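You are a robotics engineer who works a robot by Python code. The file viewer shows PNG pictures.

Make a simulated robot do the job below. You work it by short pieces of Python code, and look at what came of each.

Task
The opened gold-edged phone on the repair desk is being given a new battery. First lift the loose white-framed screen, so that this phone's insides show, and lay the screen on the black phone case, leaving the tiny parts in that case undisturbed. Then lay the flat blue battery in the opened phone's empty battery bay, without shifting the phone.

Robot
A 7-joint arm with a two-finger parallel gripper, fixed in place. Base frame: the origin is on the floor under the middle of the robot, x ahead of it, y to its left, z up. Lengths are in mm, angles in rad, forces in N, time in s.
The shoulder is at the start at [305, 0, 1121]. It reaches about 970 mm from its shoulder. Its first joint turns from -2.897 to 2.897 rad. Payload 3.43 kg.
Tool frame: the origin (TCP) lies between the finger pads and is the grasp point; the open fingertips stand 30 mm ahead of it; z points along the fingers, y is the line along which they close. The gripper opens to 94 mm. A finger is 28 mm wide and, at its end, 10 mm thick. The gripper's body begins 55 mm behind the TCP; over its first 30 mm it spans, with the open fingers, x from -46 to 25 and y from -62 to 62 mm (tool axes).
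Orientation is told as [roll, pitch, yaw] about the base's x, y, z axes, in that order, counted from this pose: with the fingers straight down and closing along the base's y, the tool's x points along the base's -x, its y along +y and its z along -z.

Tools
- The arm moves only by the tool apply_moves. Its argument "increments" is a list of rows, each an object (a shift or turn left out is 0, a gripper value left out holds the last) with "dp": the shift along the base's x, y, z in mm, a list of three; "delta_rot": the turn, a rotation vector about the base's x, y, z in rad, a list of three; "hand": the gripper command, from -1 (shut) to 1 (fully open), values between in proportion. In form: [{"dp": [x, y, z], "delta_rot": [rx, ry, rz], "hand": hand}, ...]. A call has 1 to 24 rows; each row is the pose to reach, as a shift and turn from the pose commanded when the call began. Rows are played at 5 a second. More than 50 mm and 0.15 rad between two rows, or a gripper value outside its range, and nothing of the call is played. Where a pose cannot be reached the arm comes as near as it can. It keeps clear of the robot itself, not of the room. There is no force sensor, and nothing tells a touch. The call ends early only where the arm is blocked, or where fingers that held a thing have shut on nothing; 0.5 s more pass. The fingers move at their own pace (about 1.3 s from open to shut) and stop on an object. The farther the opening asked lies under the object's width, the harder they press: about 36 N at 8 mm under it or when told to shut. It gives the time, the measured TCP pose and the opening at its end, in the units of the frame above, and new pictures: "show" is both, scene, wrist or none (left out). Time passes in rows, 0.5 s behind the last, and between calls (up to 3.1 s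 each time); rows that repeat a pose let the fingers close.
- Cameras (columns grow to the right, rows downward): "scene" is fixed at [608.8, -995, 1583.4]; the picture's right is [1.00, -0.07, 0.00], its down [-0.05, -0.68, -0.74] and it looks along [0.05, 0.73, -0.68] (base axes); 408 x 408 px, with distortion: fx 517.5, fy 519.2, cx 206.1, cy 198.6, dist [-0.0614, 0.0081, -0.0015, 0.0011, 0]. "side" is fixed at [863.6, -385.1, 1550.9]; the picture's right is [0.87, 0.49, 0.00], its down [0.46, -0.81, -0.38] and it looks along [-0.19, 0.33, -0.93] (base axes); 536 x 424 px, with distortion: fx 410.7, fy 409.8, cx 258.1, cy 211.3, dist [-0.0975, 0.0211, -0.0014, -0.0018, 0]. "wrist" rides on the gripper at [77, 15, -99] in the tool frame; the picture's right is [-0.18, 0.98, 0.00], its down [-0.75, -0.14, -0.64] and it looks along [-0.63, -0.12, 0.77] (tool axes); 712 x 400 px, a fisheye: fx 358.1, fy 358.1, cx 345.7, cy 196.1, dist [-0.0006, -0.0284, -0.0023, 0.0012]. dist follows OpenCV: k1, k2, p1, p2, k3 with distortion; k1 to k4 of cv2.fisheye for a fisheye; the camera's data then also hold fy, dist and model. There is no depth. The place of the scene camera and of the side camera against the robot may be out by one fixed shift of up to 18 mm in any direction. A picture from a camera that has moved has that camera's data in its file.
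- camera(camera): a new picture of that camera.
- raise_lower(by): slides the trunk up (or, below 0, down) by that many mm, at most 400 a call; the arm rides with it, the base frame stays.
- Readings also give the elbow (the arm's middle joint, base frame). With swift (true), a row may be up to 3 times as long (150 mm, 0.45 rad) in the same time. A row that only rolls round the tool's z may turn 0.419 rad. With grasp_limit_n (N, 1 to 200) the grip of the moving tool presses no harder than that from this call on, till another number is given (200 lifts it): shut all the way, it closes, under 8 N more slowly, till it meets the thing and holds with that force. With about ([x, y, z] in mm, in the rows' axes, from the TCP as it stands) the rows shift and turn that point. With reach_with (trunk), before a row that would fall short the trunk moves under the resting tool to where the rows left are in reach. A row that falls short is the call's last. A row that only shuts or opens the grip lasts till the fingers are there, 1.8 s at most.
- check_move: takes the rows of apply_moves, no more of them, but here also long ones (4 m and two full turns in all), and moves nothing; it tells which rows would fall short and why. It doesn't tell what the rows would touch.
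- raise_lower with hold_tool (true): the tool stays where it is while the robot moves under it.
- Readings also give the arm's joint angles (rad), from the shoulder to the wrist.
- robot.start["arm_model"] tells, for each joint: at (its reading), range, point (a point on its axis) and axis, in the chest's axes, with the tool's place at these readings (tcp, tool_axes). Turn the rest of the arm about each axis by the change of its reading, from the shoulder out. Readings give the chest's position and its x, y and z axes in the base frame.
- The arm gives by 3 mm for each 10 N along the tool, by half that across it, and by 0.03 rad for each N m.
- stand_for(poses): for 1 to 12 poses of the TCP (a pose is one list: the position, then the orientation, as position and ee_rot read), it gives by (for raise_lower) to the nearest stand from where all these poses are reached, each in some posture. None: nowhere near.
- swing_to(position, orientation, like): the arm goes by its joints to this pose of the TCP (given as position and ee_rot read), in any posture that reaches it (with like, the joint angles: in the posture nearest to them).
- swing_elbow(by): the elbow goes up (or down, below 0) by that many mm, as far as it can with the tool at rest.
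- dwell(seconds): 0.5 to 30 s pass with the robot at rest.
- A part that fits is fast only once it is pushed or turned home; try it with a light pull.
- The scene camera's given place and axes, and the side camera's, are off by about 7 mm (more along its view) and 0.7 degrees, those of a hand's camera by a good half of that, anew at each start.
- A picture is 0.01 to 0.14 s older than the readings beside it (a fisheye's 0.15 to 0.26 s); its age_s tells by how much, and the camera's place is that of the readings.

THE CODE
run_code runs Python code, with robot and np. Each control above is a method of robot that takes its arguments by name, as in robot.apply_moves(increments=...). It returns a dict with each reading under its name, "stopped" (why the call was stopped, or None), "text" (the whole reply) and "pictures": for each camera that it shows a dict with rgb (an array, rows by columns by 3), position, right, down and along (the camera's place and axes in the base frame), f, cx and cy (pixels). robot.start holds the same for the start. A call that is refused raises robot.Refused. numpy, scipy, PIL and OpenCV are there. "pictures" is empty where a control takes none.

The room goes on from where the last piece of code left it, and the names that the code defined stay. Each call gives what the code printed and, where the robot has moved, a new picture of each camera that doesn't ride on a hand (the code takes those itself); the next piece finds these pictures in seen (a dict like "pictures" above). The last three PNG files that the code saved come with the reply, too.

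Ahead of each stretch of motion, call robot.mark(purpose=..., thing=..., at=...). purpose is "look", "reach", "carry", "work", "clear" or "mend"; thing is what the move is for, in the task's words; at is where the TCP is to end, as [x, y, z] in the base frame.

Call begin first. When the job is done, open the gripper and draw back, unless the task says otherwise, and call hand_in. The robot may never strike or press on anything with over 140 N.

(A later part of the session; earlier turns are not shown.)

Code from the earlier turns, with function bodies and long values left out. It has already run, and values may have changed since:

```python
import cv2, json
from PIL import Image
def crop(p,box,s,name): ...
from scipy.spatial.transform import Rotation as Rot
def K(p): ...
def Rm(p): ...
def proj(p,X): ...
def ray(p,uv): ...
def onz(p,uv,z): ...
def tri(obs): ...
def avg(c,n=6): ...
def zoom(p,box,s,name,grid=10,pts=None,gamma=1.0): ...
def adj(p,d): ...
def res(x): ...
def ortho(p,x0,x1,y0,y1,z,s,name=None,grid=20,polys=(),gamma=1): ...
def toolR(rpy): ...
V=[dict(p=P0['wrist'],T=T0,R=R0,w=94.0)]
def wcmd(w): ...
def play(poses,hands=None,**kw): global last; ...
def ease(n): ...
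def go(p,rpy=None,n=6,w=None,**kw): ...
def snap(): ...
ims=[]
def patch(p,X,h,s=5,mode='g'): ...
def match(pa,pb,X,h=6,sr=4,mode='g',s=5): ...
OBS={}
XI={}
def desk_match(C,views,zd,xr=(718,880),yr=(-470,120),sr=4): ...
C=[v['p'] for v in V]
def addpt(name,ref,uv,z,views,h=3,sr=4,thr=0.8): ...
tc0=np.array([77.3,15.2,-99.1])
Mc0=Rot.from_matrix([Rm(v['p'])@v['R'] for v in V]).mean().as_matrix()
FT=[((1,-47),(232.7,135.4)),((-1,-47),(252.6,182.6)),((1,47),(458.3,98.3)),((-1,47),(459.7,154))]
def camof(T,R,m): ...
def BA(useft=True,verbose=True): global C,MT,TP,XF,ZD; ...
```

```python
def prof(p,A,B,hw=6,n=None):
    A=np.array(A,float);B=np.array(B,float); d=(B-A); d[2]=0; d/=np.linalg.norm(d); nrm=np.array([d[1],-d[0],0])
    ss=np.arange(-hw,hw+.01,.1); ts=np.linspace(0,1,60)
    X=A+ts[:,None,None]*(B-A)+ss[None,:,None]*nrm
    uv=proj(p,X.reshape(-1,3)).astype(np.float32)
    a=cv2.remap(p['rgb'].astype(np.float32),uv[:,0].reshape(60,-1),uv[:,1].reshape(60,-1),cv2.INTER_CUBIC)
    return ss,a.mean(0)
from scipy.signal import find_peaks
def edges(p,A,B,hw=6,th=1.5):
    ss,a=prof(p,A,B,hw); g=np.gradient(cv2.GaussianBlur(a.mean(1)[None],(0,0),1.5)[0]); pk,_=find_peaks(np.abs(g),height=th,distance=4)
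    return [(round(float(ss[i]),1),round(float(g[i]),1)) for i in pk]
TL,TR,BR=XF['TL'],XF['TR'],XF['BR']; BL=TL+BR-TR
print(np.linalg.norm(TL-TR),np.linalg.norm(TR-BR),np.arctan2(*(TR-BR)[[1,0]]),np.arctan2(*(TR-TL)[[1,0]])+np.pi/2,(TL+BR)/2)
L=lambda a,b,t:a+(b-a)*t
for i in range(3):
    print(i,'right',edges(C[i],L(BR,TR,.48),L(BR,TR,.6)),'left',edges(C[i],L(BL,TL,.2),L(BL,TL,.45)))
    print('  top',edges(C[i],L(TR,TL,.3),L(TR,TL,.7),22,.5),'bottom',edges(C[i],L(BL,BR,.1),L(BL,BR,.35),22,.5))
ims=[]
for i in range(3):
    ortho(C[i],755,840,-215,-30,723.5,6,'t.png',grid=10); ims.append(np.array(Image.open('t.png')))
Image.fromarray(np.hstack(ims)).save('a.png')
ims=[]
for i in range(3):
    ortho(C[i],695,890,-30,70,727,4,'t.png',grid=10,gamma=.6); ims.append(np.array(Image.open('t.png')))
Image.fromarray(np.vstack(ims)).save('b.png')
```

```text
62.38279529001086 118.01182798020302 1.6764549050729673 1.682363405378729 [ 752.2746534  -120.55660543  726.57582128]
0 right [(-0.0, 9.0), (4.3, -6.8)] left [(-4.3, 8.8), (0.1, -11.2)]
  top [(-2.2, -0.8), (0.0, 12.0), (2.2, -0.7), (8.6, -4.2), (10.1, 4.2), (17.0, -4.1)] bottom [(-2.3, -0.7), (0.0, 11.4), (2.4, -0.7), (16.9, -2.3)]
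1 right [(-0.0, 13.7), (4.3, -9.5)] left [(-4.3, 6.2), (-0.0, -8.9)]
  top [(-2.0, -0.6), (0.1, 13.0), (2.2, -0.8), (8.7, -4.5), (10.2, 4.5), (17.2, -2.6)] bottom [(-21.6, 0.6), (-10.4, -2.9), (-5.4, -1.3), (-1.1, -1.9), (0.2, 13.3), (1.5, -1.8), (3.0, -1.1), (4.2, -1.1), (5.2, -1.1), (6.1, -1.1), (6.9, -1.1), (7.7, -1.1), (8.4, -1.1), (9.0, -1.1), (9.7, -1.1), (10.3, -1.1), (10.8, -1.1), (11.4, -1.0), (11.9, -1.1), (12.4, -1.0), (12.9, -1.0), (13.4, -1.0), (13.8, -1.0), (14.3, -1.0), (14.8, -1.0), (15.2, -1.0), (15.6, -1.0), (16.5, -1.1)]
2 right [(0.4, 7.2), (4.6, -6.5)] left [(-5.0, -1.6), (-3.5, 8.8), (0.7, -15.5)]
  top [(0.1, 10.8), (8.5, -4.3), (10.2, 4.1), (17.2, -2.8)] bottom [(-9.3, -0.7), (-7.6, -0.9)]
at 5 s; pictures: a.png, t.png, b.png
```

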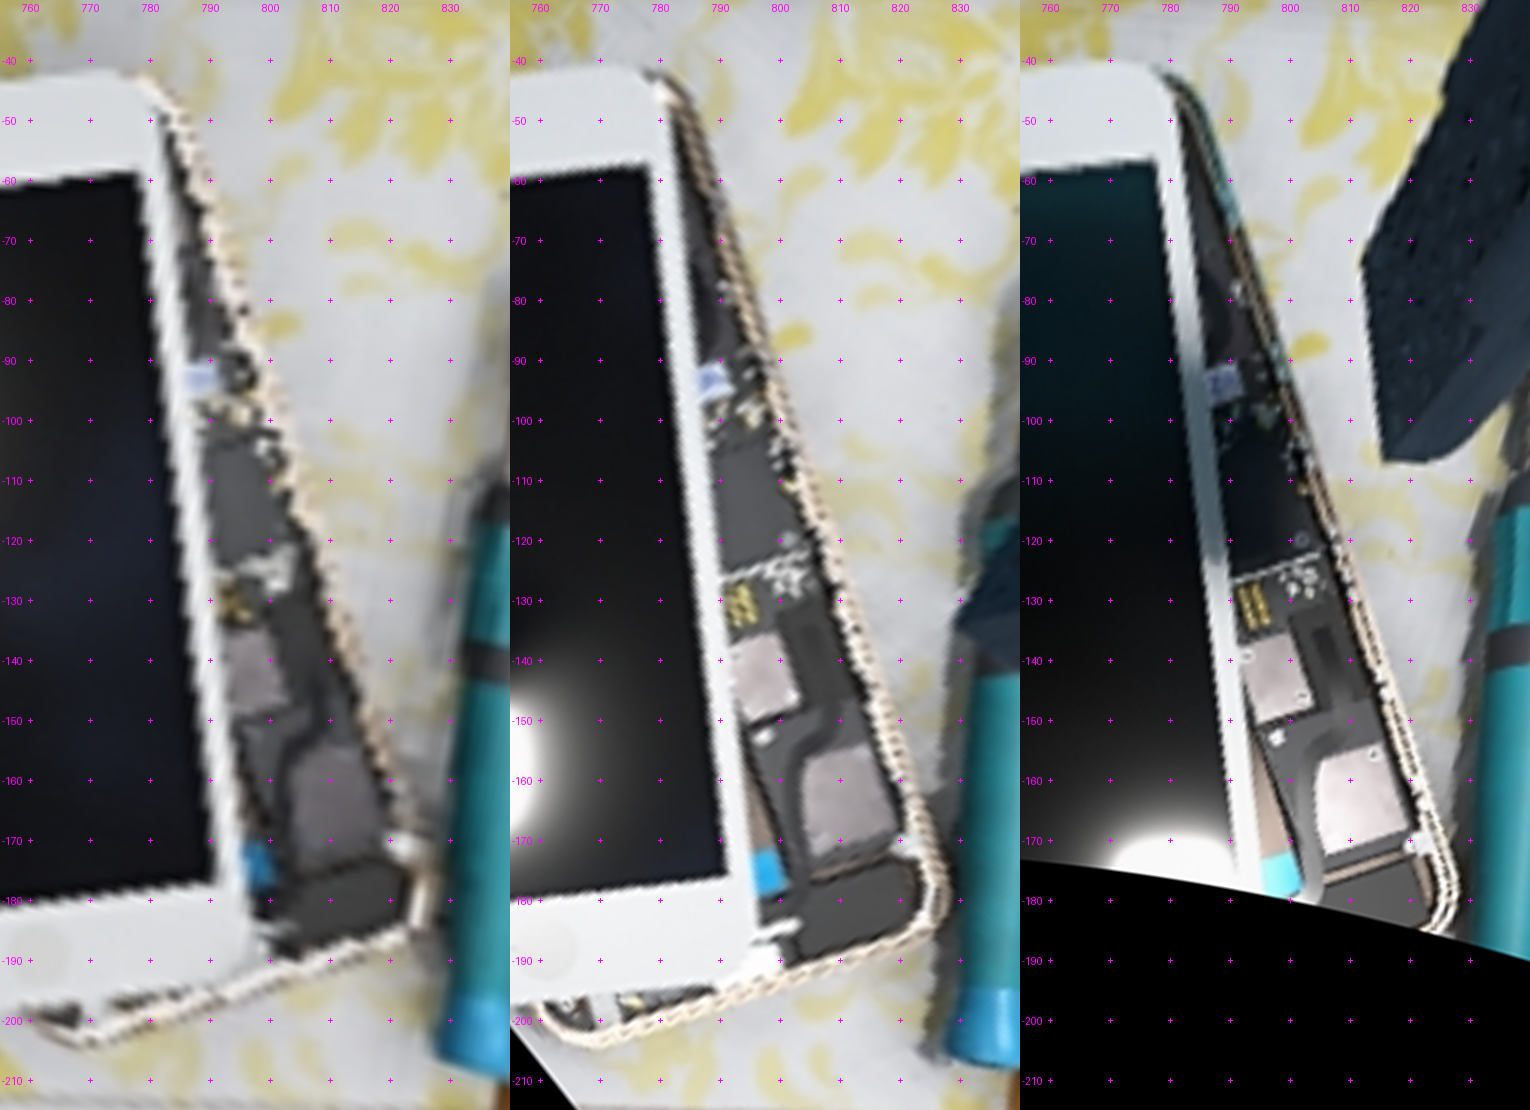

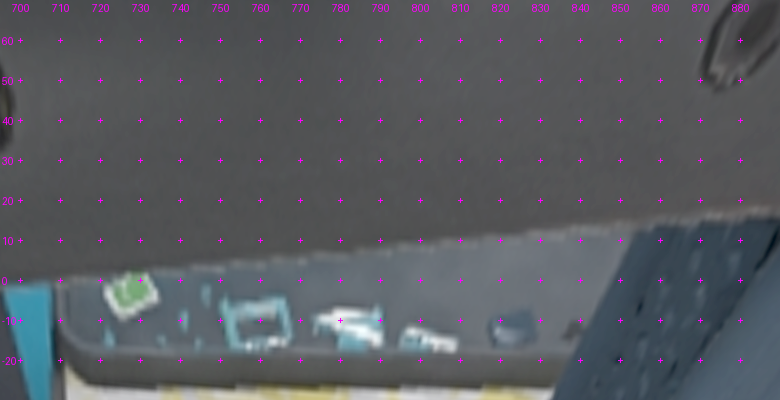

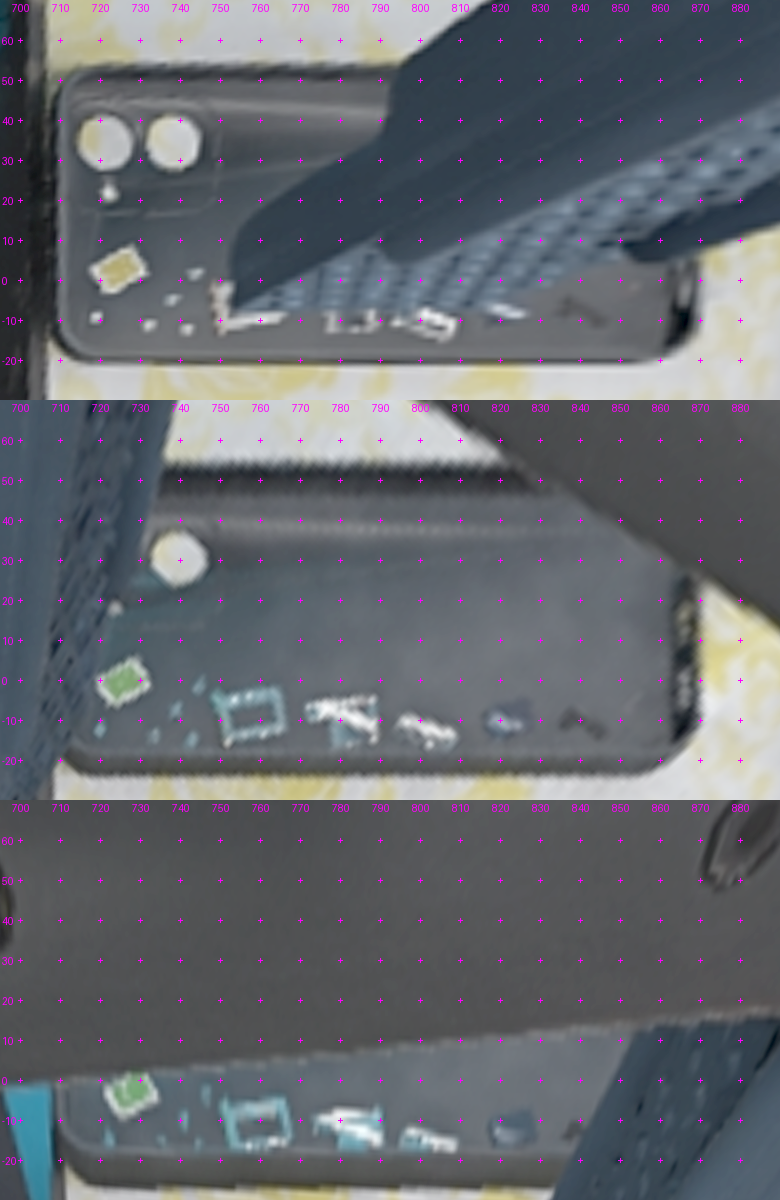

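```python
go([753.6,-121.6,762],[0,0,1.677],n=5,w=78)
p=snap(); zoom(p,(170,0,500,270),4,'a.png',grid=10,gamma=0.7)
zoom(p,(215,115,305,205),10,'b.png',gamma=0.6)
zoom(p,(410,85,500,175),10,'c.png',gamma=0.6)
```

```text
clock: 6.8
position: [752.8, -120.1, 761.3]
ee_rot: [-0.002, -0.002, 1.677]
gripper_width: 78.0
joint angles: [1.218, 1.347, -1.803, 1.998, 1.262, -1.45, -0.853]
elbow: [475.2, -352.6, 1023.6]
joints allow a turn about the tool's z of: [4.189, -2.094]
trunk travel left (down, up): [-236.0, 254.0]
chest position: [313.6, 0.3, 1120.5]
chest axes: [[1.0, 0.0, -0.0077], [0.0, 1.0, 0.0005], [0.0077, -0.0005, 1.0]]
stopped None cmd [ 753.6 -121.6  762. ] [0.    0.    1.677]
3 cam in tool [ 77.37  15.51 -99.39]
at 7 s; pictures: scene, side, a.png, b.png, c.png
```

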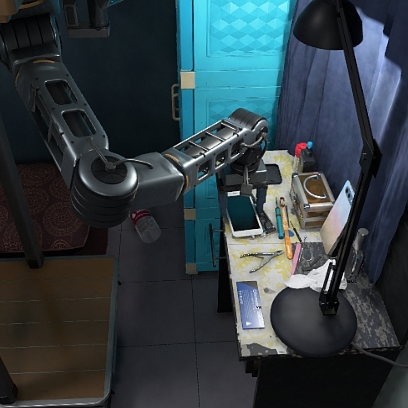

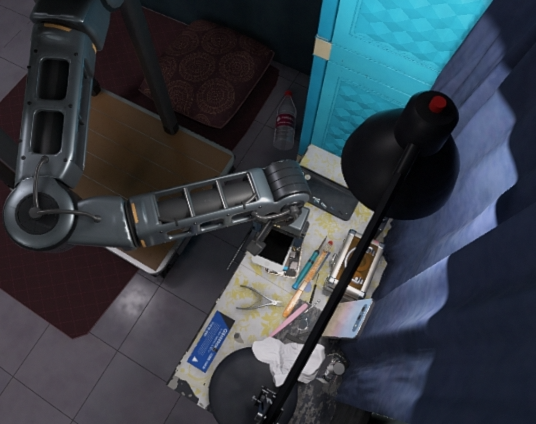

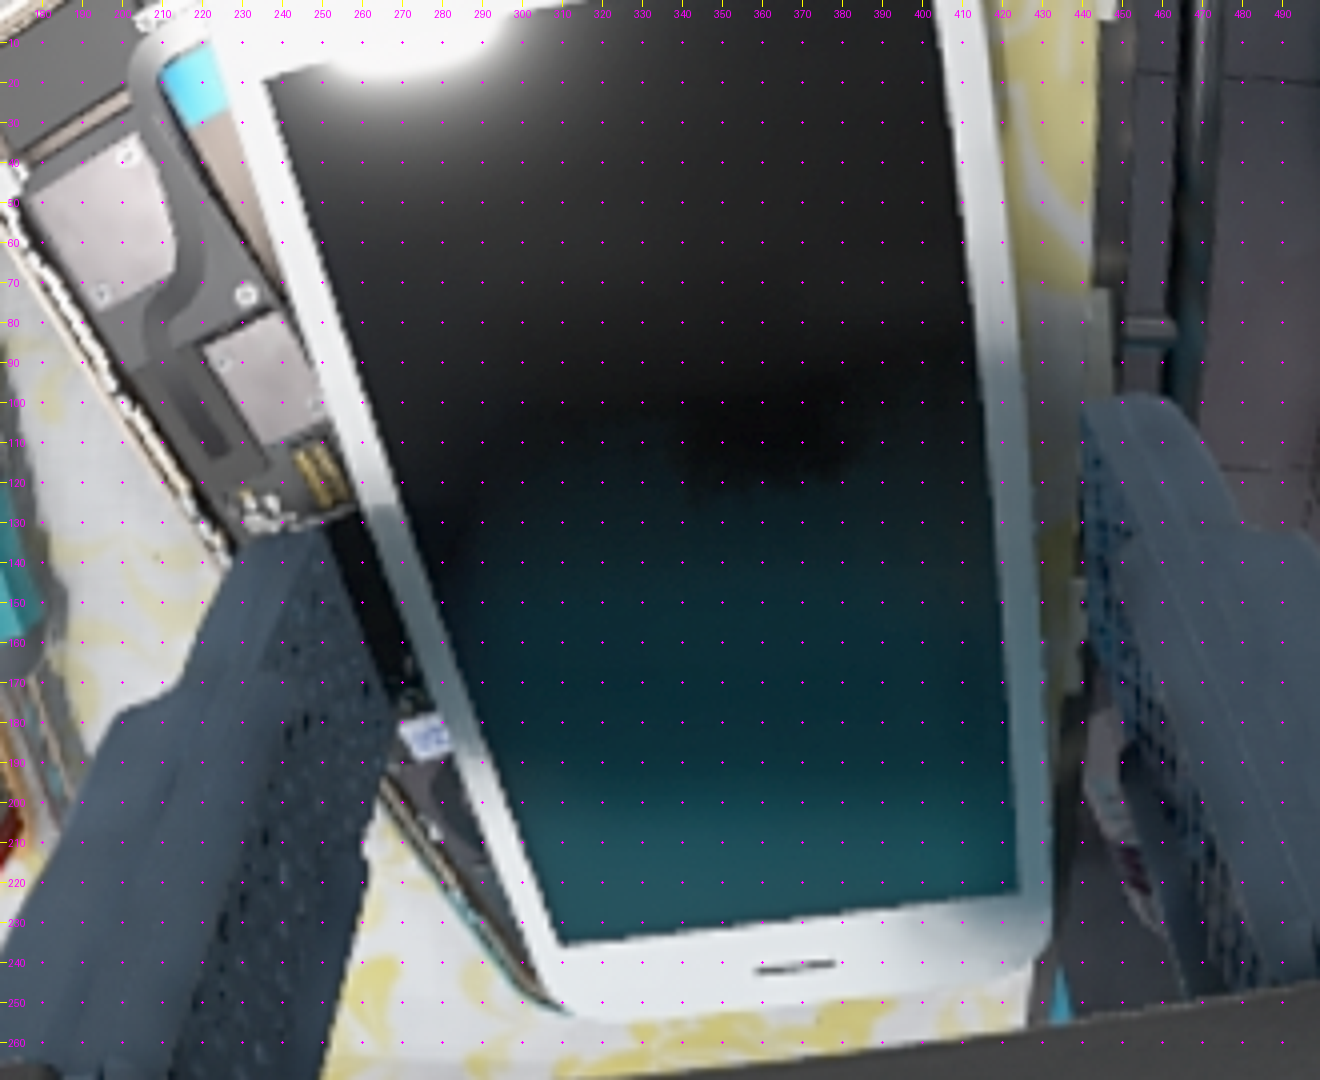

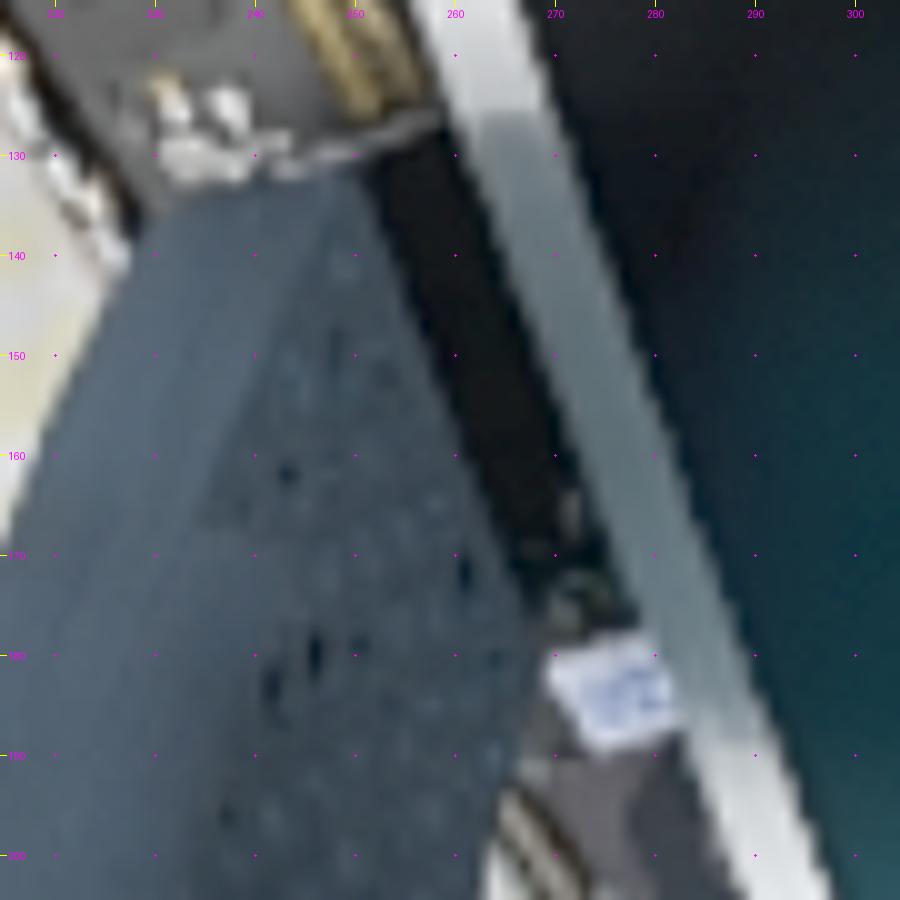

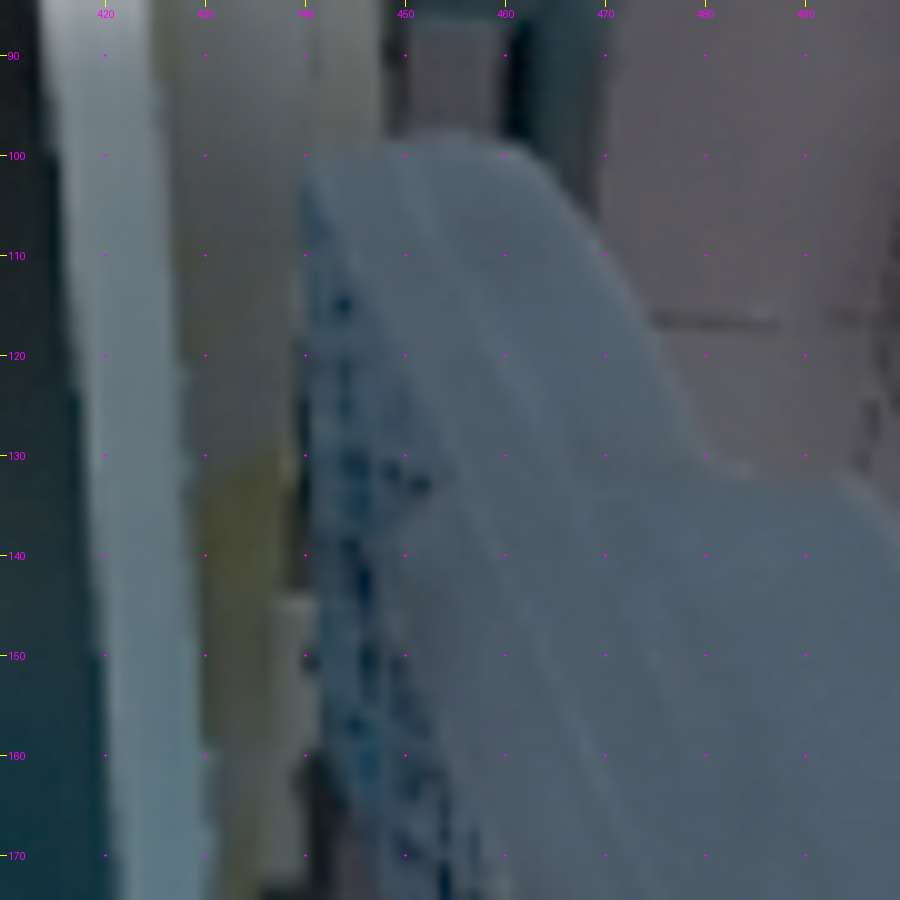

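```python
C.append(dict(camof(V[3]['T'],V[3]['R'],MT),rgb=V[3]['p']['rgb']))
def extend(k,ref,i,h=3,sr=3,thr=.8):
    X=onz(C[ref],OBS[k][ref],XF[k][2])[0]; u,sc=match(C[ref],C[i],X,h,sr)
    print(k,u,sc)
    if sc>thr: OBS[k][i]=u
for k in XF: XI[k]=XF[k]
for k,ref,h in [('TL',2,3),('TR',2,3),('BR',1,3),('spk',2,6),('gold',2,3),('plate',2,4),('plate2',2,4),('screw',2,3)]: extend(k,ref,3,h)
for k in [k for k in OBS if k[0]=='d' and k[1].isdigit()]: del OBS[k]
print(desk_match(C,[0,1,2,3],ZD,sr=2),[sum(i in o for o in OBS.values()) for i in range(4)])
FT+=[((1,-39),(250.0,131.3)),((-1,-39),(268.6,178.7)),((1,39),(439.6,99.8))]
BA()
Sc=(XF['TL']+XF['BR'])/2; print('screen centre',Sc,'in tool',TP[3][1].T@(Sc-TP[3][0]))
for (a,b),u in FT: print(u,proj(camof(np.zeros(3),np.eye(3),MT),[a*13.4,b,30]))
```

```text
TL [424.60940082 222.53586224] 0.9895637
TR [309.39249449 236.54594737] 0.9951509
BR [234.95091634  19.97371272] 0.9904482
spk [367.62284642 241.41911444] 0.97868645
gold [249.49449526 117.50122497] 0.7970386
plate [220.26540803  86.32401412] 0.9812264
plate2 [210.82644617  66.73334852] 0.99079925
screw [231.13447136  73.22880296] 0.9567654
95 [99, 101, 34, 19]
chi2 102.3 326 mount [ 0.0042 -0.6384  0.8498  0.0064 -0.0017 -0.0033] [0.5028 0.3873 0.7846 0.0014 0.0015 0.003 ] desk 718.27 0.75 [13.29  0.37]
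0 [689.11 -95.48 912.66] [0.0023 0.0008 0.0014] [-0.8943  1.023  -0.3446  0.0013 -0.0002  0.0014]
1 [ 734.13 -112.15  844.76] [0.0016 0.     1.0021] [ 0.6318 -0.752   0.665  -0.0004 -0.0025  0.0001]
2 [ 751.81 -119.08  790.12] [ 0.0045 -0.003   1.6738] [-0.4887 -0.5798  0.1225 -0.0001  0.0015 -0.0022]
3 [ 752.14 -120.1   761.29] [-0.0025 -0.0008  1.6794] [-0.661  -0.0034 -0.0061 -0.0012 -0.0007  0.0024]
TL [715.33 -65.29 726.2 ] h 7.94 [array([-0.1, -0.1]), array([ 0. , -0.1]), array([0.1, 0. ]), array([-0.1,  0.1])]
TR [777.44 -58.25 725.64] h 7.37 [array([-0. ,  0.1]), array([0.1, 0.3]), array([ 0., -0.]), array([ 0.1, -0.1])]
BR [ 790.94 -175.66  725.5 ] h 7.24 [array([-0.2,  0.2]), array([0.5, 0.3]), array([ 0.2, -0.1])]
spk [745.75 -52.54 725.87] h 7.6 [array([-0.5,  0. ]), array([-0. , -0.2]), array([-0.1,  0. ]), array([0.3, 0.1])]
gold [ 794.27 -130.37  722.95] h 4.69 [array([ 0. , -0.1]), array([-0. ,  0.1])]
plate [ 804.77 -147.3   721.95] h 3.68 [array([ 0.2, -0.1]), array([0.2, 0.3]), array([ 0. , -0.1]), array([-0.1,  0. ])]
plate2 [ 807.04 -156.69  721.52] h 3.26 [array([-0.1, -0. ]), array([-0.3, -0.5]), array([0.1, 0. ]), array([-0.1,  0.1])]
screw [ 798.46 -152.53  722.06] h 3.79 [array([ 0.1, -0.2]), array([0.1, 0.1]), array([-0.1,  0.1])]
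sim [727.31   4.73 720.35] h 2.08 [array([ 0., -0.]), array([-0. , -0.1]), array([-0.1,  0.1])]
screen centre [ 753.13541336 -120.4752395   725.85309726] in tool [ 0.50473788 -0.86078219 35.4426858 ]
(232.7, 135.4) [[233.43086802 134.09284249]]
(252.6, 182.6) [[253.35794384 182.62287527]]
(458.3, 98.3) [[457.38164244  98.44485846]]
(459.7, 154) [[458.0804118  153.35211111]]
(250.0, 131.3) [[250.41864922 130.59149829]]
(268.6, 178.7) [[269.24735429 180.12800181]]
(439.6, 99.8) [[438.14730242 100.61557064]]
at 7 s; pictures: none, as the robot has not moved
```

```python
go([754.2,-121.8,754.4],[0,0,1.678],n=3)
p=snap(); zoom(p,(170,0,500,290),4,'a.png',grid=10,gamma=0.7)
C.append(dict(camof(V[4]['T'],V[4]['R'],MT),rgb=V[4]['p']['rgb']))
for k in XF: XI[k]=XF[k]
for k,ref,h in [('TL',3,3),('TR',3,3),('BR',3,3),('spk',3,6),('plate',3,4),('plate2',3,4),('screw',3,3)]: extend(k,ref,4,h)
BA()
Sc=(XF['TL']+XF['BR'])/2; print('screen centre',Sc,'in tool',TP[4][1].T@(Sc-TP[4][0]))
```

```text
clock: 7.7
position: [752.5, -120.0, 755.4]
ee_rot: [-0.002, -0.002, 1.677]
gripper_width: 78.0
joint angles: [1.216, 1.337, -1.813, 1.986, 1.25, -1.442, -0.859]
elbow: [476.4, -351.4, 1019.4]
joints allow a turn about the tool's z of: [4.189, -2.094]
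trunk travel left (down, up): [-236.0, 254.0]
chest position: [313.5, 0.4, 1120.5]
chest axes: [[1.0, 0.0, -0.0077], [0.0, 1.0, 0.0005], [0.0077, -0.0005, 1.0]]
stopped None cmd [ 754.2 -121.8  754.4] [0.    0.    1.678]
4 cam in tool [ 78.17  15.6  -97.19]
TL [427.84964162 230.44925656] 0.99076337
TR [310.18597782 244.53134789] 0.99750733
BR [232.44372181  23.35273651] 0.9975271
spk [369.91282861 249.32459394] 0.9849412
plate [217.75678925  91.96963692] 0.9936558
plate2 [207.85384326  71.73006939] 0.99817634
screw [228.88154506  78.31535636] 0.98389226
chi2 119.6 346 mount [ 0.2401 -0.5946  0.3458  0.0064 -0.0012 -0.0031] [0.4875 0.3877 0.7606 0.0014 0.0015 0.003 ] desk 717.92 0.71 [13.34  0.51]
0 [689.01 -95.51 912.69] [0.0021 0.0009 0.0013] [-0.9913  0.9888 -0.3068  0.0011 -0.0001  0.0013]
1 [ 734.04 -112.18  844.63] [0.0019 0.0001 1.002 ] [ 0.5374 -0.7827  0.5302 -0.0004 -0.0022 -0.    ]
2 [ 751.65 -119.16  789.89] [ 0.0049 -0.0028  1.6735] [-0.6545 -0.6573 -0.1139 -0.0003  0.0019 -0.0025]
3 [ 751.96 -120.2   760.98] [-0.0021 -0.0006  1.6791] [-0.8392 -0.1046 -0.3243 -0.0014 -0.0003  0.0021]
4 [ 752.82 -120.29  754.92] [-0.0028 -0.0026  1.678 ] [ 0.3192 -0.2924 -0.4756  0.0007 -0.0007  0.001 ]
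TL [715.11 -65.3  725.93] h 8.01 [array([-0.1, -0.1]), array([ 0. , -0.1]), array([0.1, 0. ]), array([-0.2,  0.1]), array([0., 0.])]
TR [777.41 -58.27 725.36] h 7.43 [array([-0. ,  0.1]), array([0.1, 0.3]), array([ 0., -0.]), array([ 0.1, -0.1]), array([ 0.1, -0.1])]
BR [ 790.88 -176.    725.25] h 7.33 [array([-0.2,  0.2]), array([0.5, 0.3]), array([ 0.2, -0.1]), array([ 0. , -0.1])]
spk [745.64 -52.52 725.53] h 7.61 [array([-0.5, -0. ]), array([-0. , -0.2]), array([-0.1,  0. ]), array([0.2, 0. ]), array([0.1, 0.1])]
gold [ 794.25 -130.59  722.63] h 4.71 [array([ 0. , -0.1]), array([-0. ,  0.1])]
plate [ 804.74 -147.57  721.62] h 3.7 [array([ 0.3, -0.1]), array([0.2, 0.3]), array([ 0. , -0.1]), array([-0.1,  0. ]), array([-0.1,  0. ])]
plate2 [ 807.06 -156.98  721.11] h 3.18 [array([-0. , -0.1]), array([-0.3, -0.6]), array([0.1, 0. ]), array([-0. ,  0.1]), array([-0.1,  0.1])]
screw [ 798.47 -152.8   721.59] h 3.66 [array([ 0.2, -0.2]), array([0.1, 0.1]), array([-0., -0.]), array([-0.1,  0.1])]
sim [727.15   4.9  720.02] h 2.1 [array([ 0., -0.]), array([-0. , -0.1]), array([-0.1,  0.1])]
screen centre [ 752.99687434 -120.65332278  725.58981031] in tool [ 0.45484415 -0.05543892 29.33380751]
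at 8 s; pictures: scene, side, a.png
```

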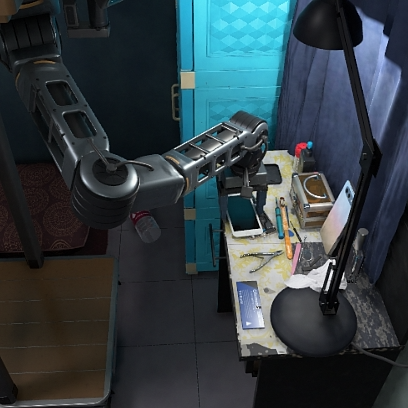

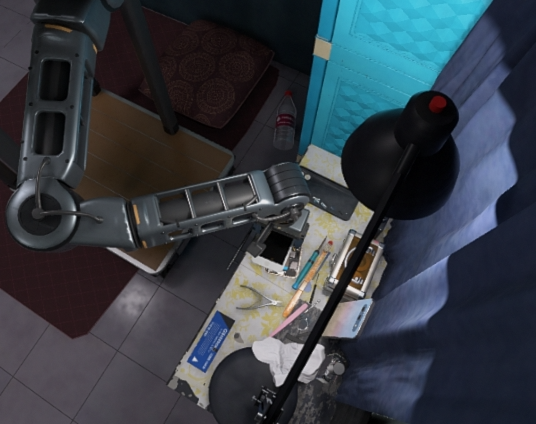

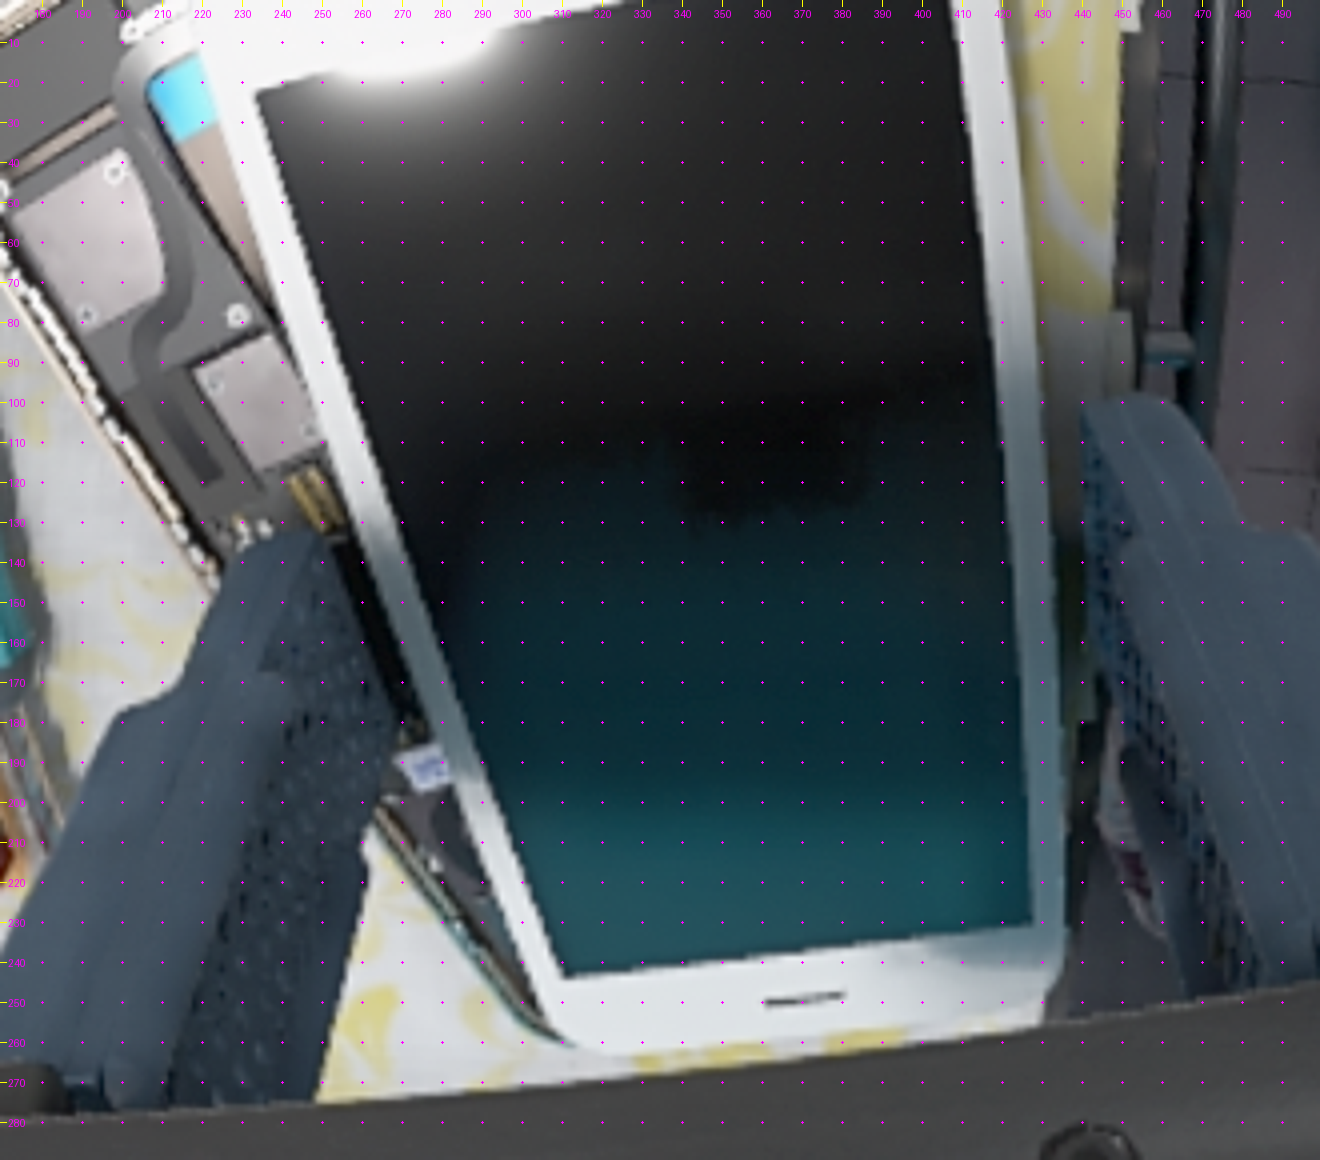

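```python
r=robot.camera(camera='wrist'); print(r['text']); print({k:v for k,v in r['pictures']['wrist'].items() if k!='rgb'},V[4]['p']['position'])
p=avg('wrist'); q=dict(C[4],rgb=p['rgb'])
for k in ['TL','TR','BR','plate2']: print(k,match(C[4],q,XF[k],3,2)[0]-proj(C[4],XF[k])[0])
def tool_cam(rgb): return dict(camof(np.zeros(3),np.eye(3),MT),rgb=rgb)
for i,w in [(0,47),(1,47),(2,47),(3,39),(4,39)]:
    t=tool_cam(V[i]['p']['rgb'])
    print(i,edges(t,[-8,-w,30],[10,-w,30],10,.6),'|',edges(t,[10,w,30],[-8,w,30],10,.6))
ps=avg('scene'); zoom(ps,(205,165,295,250),11,'a.png',gamma=.6)
zoom(p,(215,105,305,205),10,'b.png',gamma=0.5)
```

```text
taken
{'position': array([ 745.1, -199.6,  852.4]), 'right': array([-0.9969,  0.0784, -0.0034]), 'down': array([0.0578, 0.763 , 0.6438]), 'along': array([ 0.053 ,  0.6416, -0.7652]), 'f': 358.1, 'cx': 345.7, 'cy': 196.1, 'fy': 358.1, 'dist': array([-0.0006, -0.0284, -0.0023,  0.0012]), 'model': 'fisheye', 'age_s': 0.192} [ 745.1 -199.6  852.4]
TL [-0.00765379 -0.00222344]
TR [-0.00850928 -0.00687218]
BR [ 0.01729777 -0.01115717]
plate2 [-0.00137237 -0.00618286]
0 [(-9.7, -2.7), (-8.8, 1.0), (-7.5, 1.9), (-6.8, -1.3), (-5.9, 1.5), (-2.3, -2.4), (-1.1, 3.3), (0.6, -18.2), (1.9, 0.9)] | [(-8.3, -1.1), (-6.4, 1.7), (-5.6, -19.3), (-4.8, 4.5), (-3.6, -1.7), (-1.8, 3.0), (-0.7, 1.7), (0.6, -3.9), (3.3, -1.0), (4.5, -1.3), (6.1, -1.5), (7.7, -0.7)]
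1 [(-7.5, -1.4), (-5.6, -1.3), (-4.1, -2.6), (-2.5, -2.2), (0.6, -5.0)] | [(-7.8, -1.6), (-7.0, -1.7), (-5.0, -1.8), (-3.4, -0.8), (-2.1, -1.5), (-1.6, -1.4), (0.5, -2.2), (3.1, 0.6)]
2 [(-9.5, 4.1), (-5.0, 0.8), (-0.7, 1.2), (0.6, -19.3), (1.8, 1.3)] | [(3.0, 0.6)]
3 [(-8.8, 6.4), (-4.8, -5.9), (0.5, 3.1)] | [(-9.0, 6.6), (-5.0, -4.1), (-0.2, -1.1), (0.6, 1.3), (1.8, -1.1), (3.0, 1.1)]
4 [(-7.5, 6.9), (-3.3, -6.4), (0.5, 2.4)] | [(-7.5, 6.9), (-6.4, -0.7), (-3.2, -5.3), (0.4, 1.0), (1.8, -0.9), (2.7, 1.0)]
at 8 s; pictures: a.png, b.png
```

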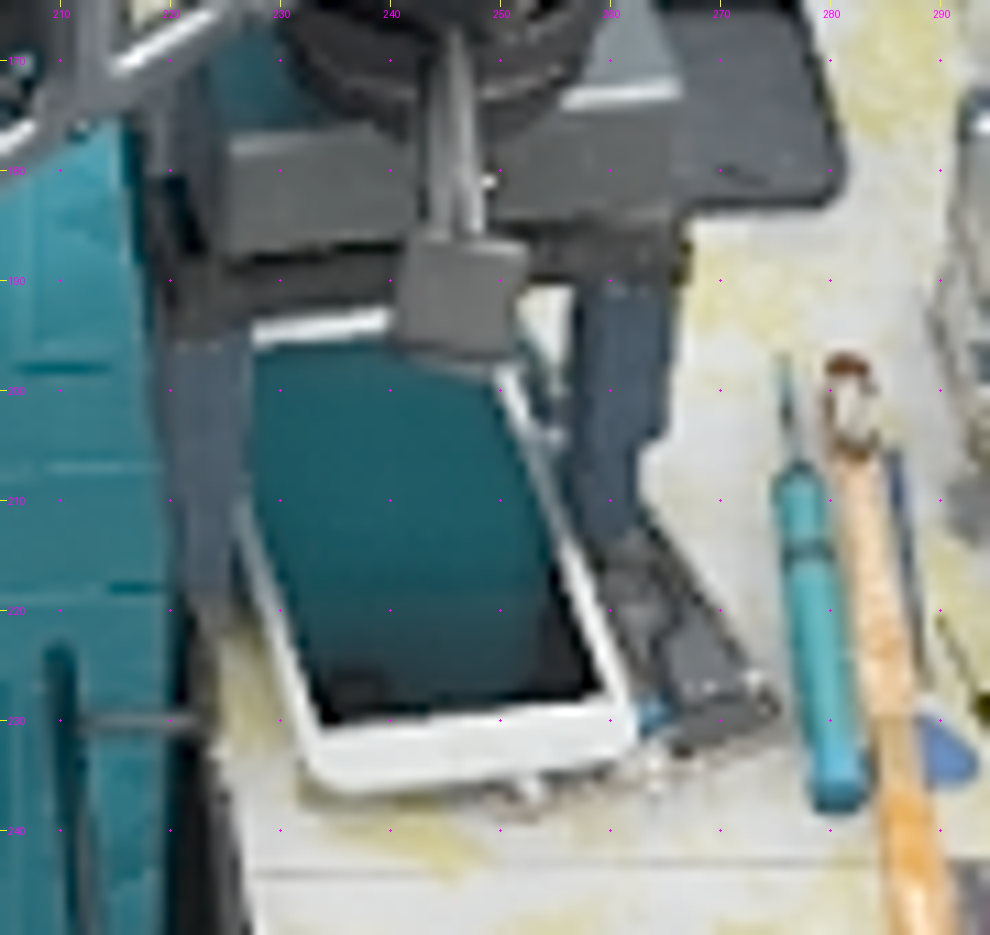

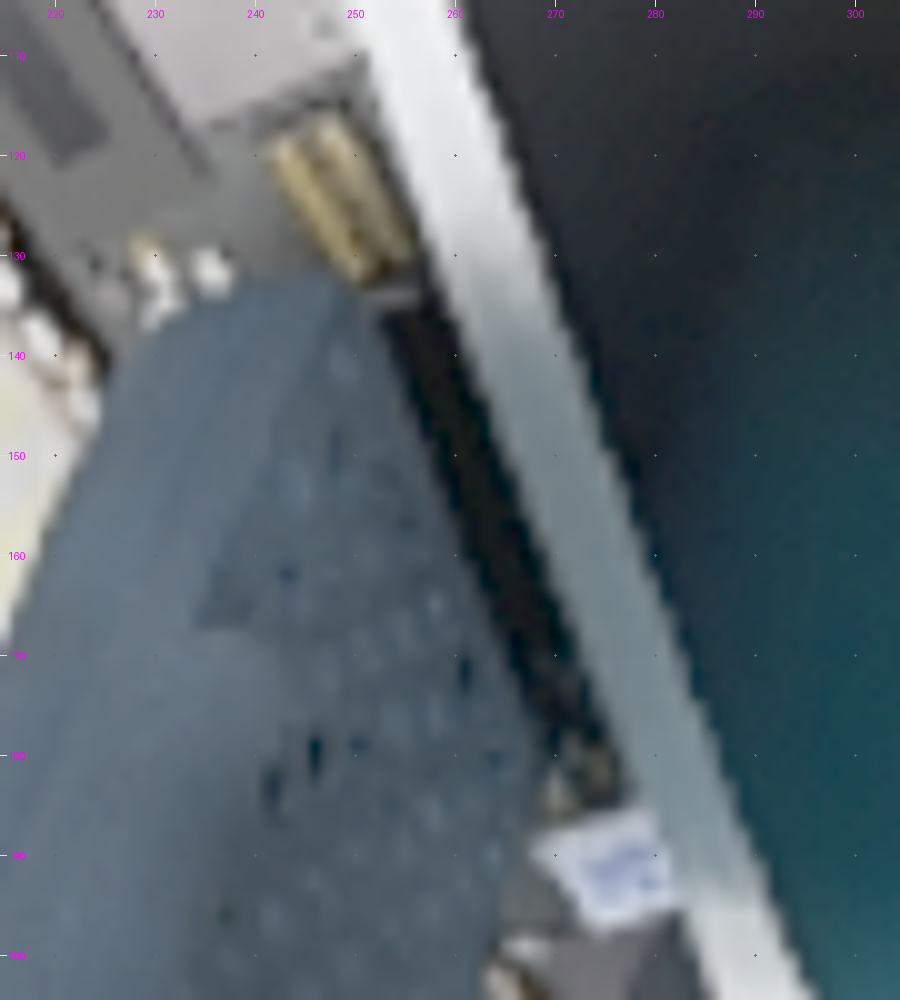

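```python
def track(keys,ref):
    i=len(V)-1
    C.append(dict(camof(V[i]['T'],V[i]['R'],MT),rgb=V[i]['p']['rgb']))
    for k in XF: XI[k]=XF[k]
    for k,h in keys: extend(k,ref,i,h)
    BA(verbose=False)
    return i
go([754.2,-121.8,752.5],n=2)
p=snap(); zoom(p,(170,0,500,290),4,'a.png',grid=10,gamma=0.7)
i=track([('TL',3),('TR',3),('BR',3),('spk',6),('plate',4),('plate2',4),('screw',3)],4)
Sc=(XF['TL']+XF['BR'])/2; print('screen centre',Sc,'in tool',TP[i][1].T@(Sc-TP[i][0]))
t=tool_cam(p['rgb']); w=39; print(edges(t,[-8,-w,30],[10,-w,30],10,.6),'|',edges(t,[10,w,30],[-8,w,30],10,.6))
```

```text
clock: 8.2
position: [752.8, -121.2, 753.9]
ee_rot: [-0.004, -0.002, 1.677]
gripper_width: 77.9
joint angles: [1.216, 1.335, -1.813, 1.986, 1.248, -1.44, -0.86]
elbow: [476.4, -351.4, 1019.4]
joints allow a turn about the tool's z of: [4.189, -2.094]
trunk travel left (down, up): [-236.0, 254.0]
chest position: [313.4, 0.4, 1120.6]
chest axes: [[1.0, 0.0, -0.0076], [0.0, 1.0, 0.0004], [0.0076, -0.0004, 1.0]]
stopped None cmd [ 754.2 -121.8  752.5] [0.    0.    1.678]
5 cam in tool [ 76.21  15.89 -99.02]
TL [428.15109493 232.59242029] 0.99369663
TR [309.8363773  246.51088163] 0.992777
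BR [231.58543095  24.25633475] 0.99750274
spk [370.17370349 251.62377395] 0.9249615
plate [216.86336401  93.48394097] 0.99373424
plate2 [206.84015911  73.19818075] 0.99842227
screw [227.87676431  79.76879855] 0.9755615
chi2 125.3 366 mount [ 0.2121 -0.6031  0.3362  0.0063 -0.001  -0.0029] [0.4786 0.3872 0.7466 0.0013 0.0015 0.003 ] desk 717.93 0.69 [13.33  0.51]
0 [689.   -95.54 912.69] [0.002  0.0009 0.0013] [-1.0002  0.9594 -0.3138  0.001  -0.0001  0.0013]
1 [ 733.99 -112.21  844.63] [0.002  0.0001 1.0019] [ 0.4915 -0.8148  0.5305 -0.0003 -0.0022 -0.0001]
2 [ 751.58 -119.2   789.9 ] [ 0.005  -0.0029  1.6735] [-0.7188 -0.6988 -0.1034 -0.0003  0.002  -0.0025]
3 [ 751.88 -120.26  761.  ] [-0.002  -0.0006  1.679 ] [-0.9181 -0.1628 -0.2986 -0.0014 -0.0002  0.002 ]
4 [ 752.73 -120.36  754.96] [-0.0027 -0.0027  1.6779] [ 0.2348 -0.3553 -0.4448  0.0008 -0.0006  0.0009]
5 [ 752.61 -120.46  753.73] [-0.0046 -0.0005  1.6776] [-0.1949  0.7401 -0.1689 -0.0014 -0.0007  0.0006]
screen centre [ 752.93120984 -120.71861146  725.58575172] in tool [ 0.30644528 -0.16825528 28.14623368]
[(-7.0, 7.3), (-2.7, -6.7), (0.4, 2.3), (4.2, 0.6)] | [(-7.2, 6.5), (-2.8, -5.3), (0.5, 1.3), (3.0, 1.0), (4.4, 0.8)]
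at 8 s; pictures: scene, side, a.png
```

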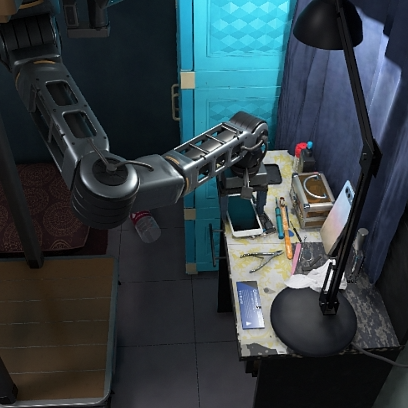

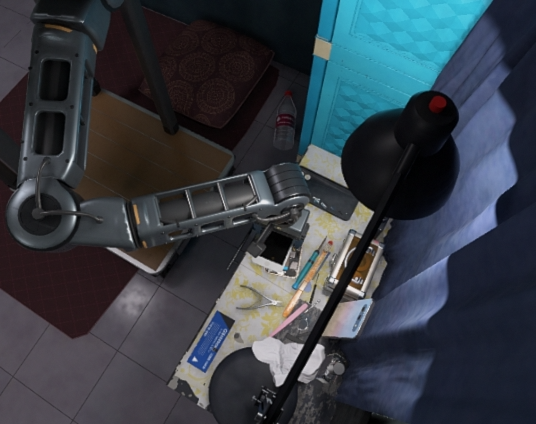

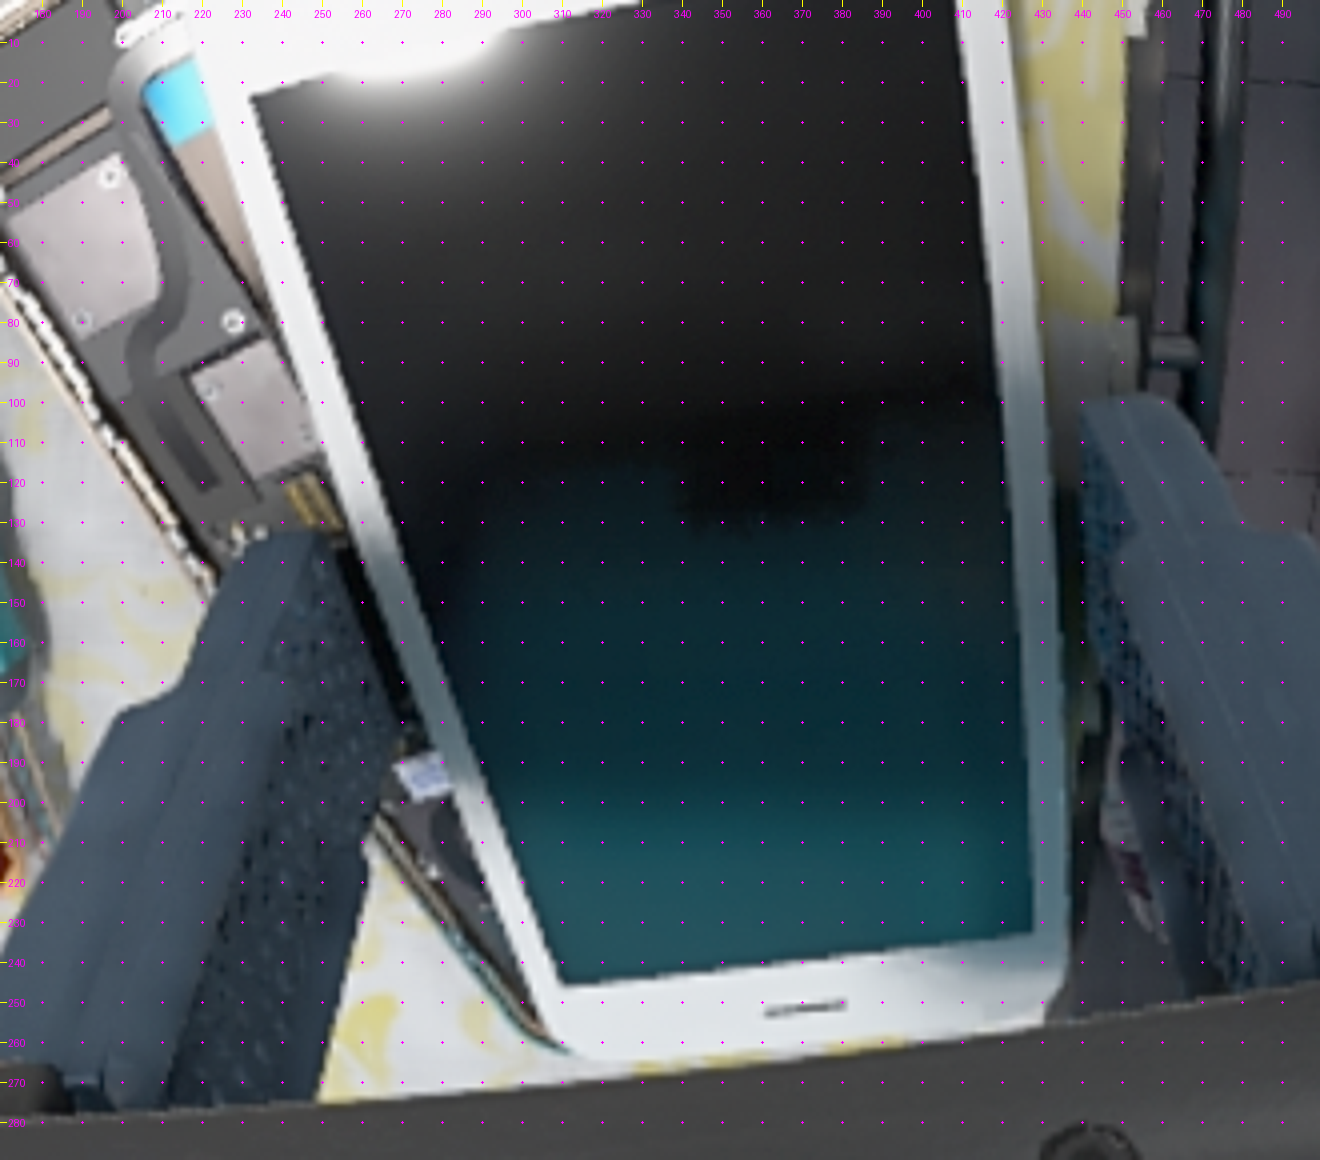

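```python
go([754.2,-121.8,751.4],n=1)
p=snap()
i=track([('TL',3),('TR',3),('BR',3),('spk',6),('plate',4),('plate2',4),('screw',3)],5)
Sc=(XF['TL']+XF['BR'])/2; print('screen centre',Sc,'in tool',TP[i][1].T@(Sc-TP[i][0]))
t=tool_cam(p['rgb']); w=39; print(edges(t,[-8,-w,30],[10,-w,30],10,.6),'|',edges(t,[10,w,30],[-8,w,30],10,.6))
```

```text
clock: 8.6
position: [752.8, -121.2, 753.7]
ee_rot: [-0.01, 0.001, 1.677]
gripper_width: 77.9
joint angles: [1.218, 1.335, -1.813, 1.988, 1.244, -1.438, -0.859]
elbow: [476.8, -350.1, 1018.5]
joints allow a turn about the tool's z of: [4.189, -2.094]
trunk travel left (down, up): [-236.0, 254.0]
chest position: [313.4, 0.4, 1120.6]
chest axes: [[1.0, 0.0, -0.0076], [0.0, 1.0, 0.0004], [0.0076, -0.0004, 1.0]]
stopped None cmd [ 754.2 -121.8  751.4] [0.    0.    1.678]
6 cam in tool [ 76.74  14.92 -99.28]
TL [428.76612969 233.49186501] 0.9929223
TR [310.10475961 246.81358049] 0.9940443
BR [232.15607885  24.36771485] 0.99828345
spk [370.51867404 252.06734155] 0.9445131
plate [217.47010665  93.55130127] 0.99304736
plate2 [207.38589159  73.15634697] 0.99811715
screw [228.43302148  79.80288414] 0.9814192
chi2 131.7 386 mount [ 0.1361 -0.613   0.4239  0.0063 -0.0009 -0.0028] [0.473  0.3866 0.7381 0.0013 0.0015 0.003 ] desk 717.93 0.68 [13.32  0.48]
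0 [689.01 -95.55 912.68] [0.002  0.0009 0.0012] [-0.988   0.951  -0.3185  0.001  -0.0001  0.0012]
1 [ 733.99 -112.25  844.65] [0.002  0.0001 1.0018] [ 0.4872 -0.8502  0.549  -0.0003 -0.0022 -0.0002]
2 [ 751.59 -119.25  789.94] [ 0.005  -0.0029  1.6734] [-0.7116 -0.7496 -0.0601 -0.0003  0.002  -0.0026]
3 [ 751.89 -120.32  761.06] [-0.002  -0.0006  1.6789] [-0.914  -0.2226 -0.241  -0.0014 -0.0001  0.0019]
4 [ 752.74 -120.42  755.02] [-0.0027 -0.0027  1.6779] [ 0.2362 -0.4188 -0.381   0.0008 -0.0006  0.0009]
5 [ 752.61 -120.52  753.8 ] [-0.0045 -0.0005  1.6776] [-0.1941  0.6762 -0.1044 -0.0014 -0.0007  0.0006]
6 [ 752.74 -120.57  753.56] [-0.0079  0.0008  1.6781] [-0.0642  0.6287 -0.1424 -0.      0.0021  0.0011]
screen centre [ 752.94212262 -120.74720609  725.59122964] in tool [ 0.17516258  0.0337692  27.9671103 ]
[(-7.2, 7.2), (-2.9, -6.6), (0.4, 2.2), (2.3, 0.6), (6.1, 0.7)] | [(-6.9, 6.8), (-5.9, -0.6), (-2.6, -6.2), (0.4, 1.7), (1.7, -0.7), (3.0, 1.1)]
at 9 s; pictures: scene, side
```

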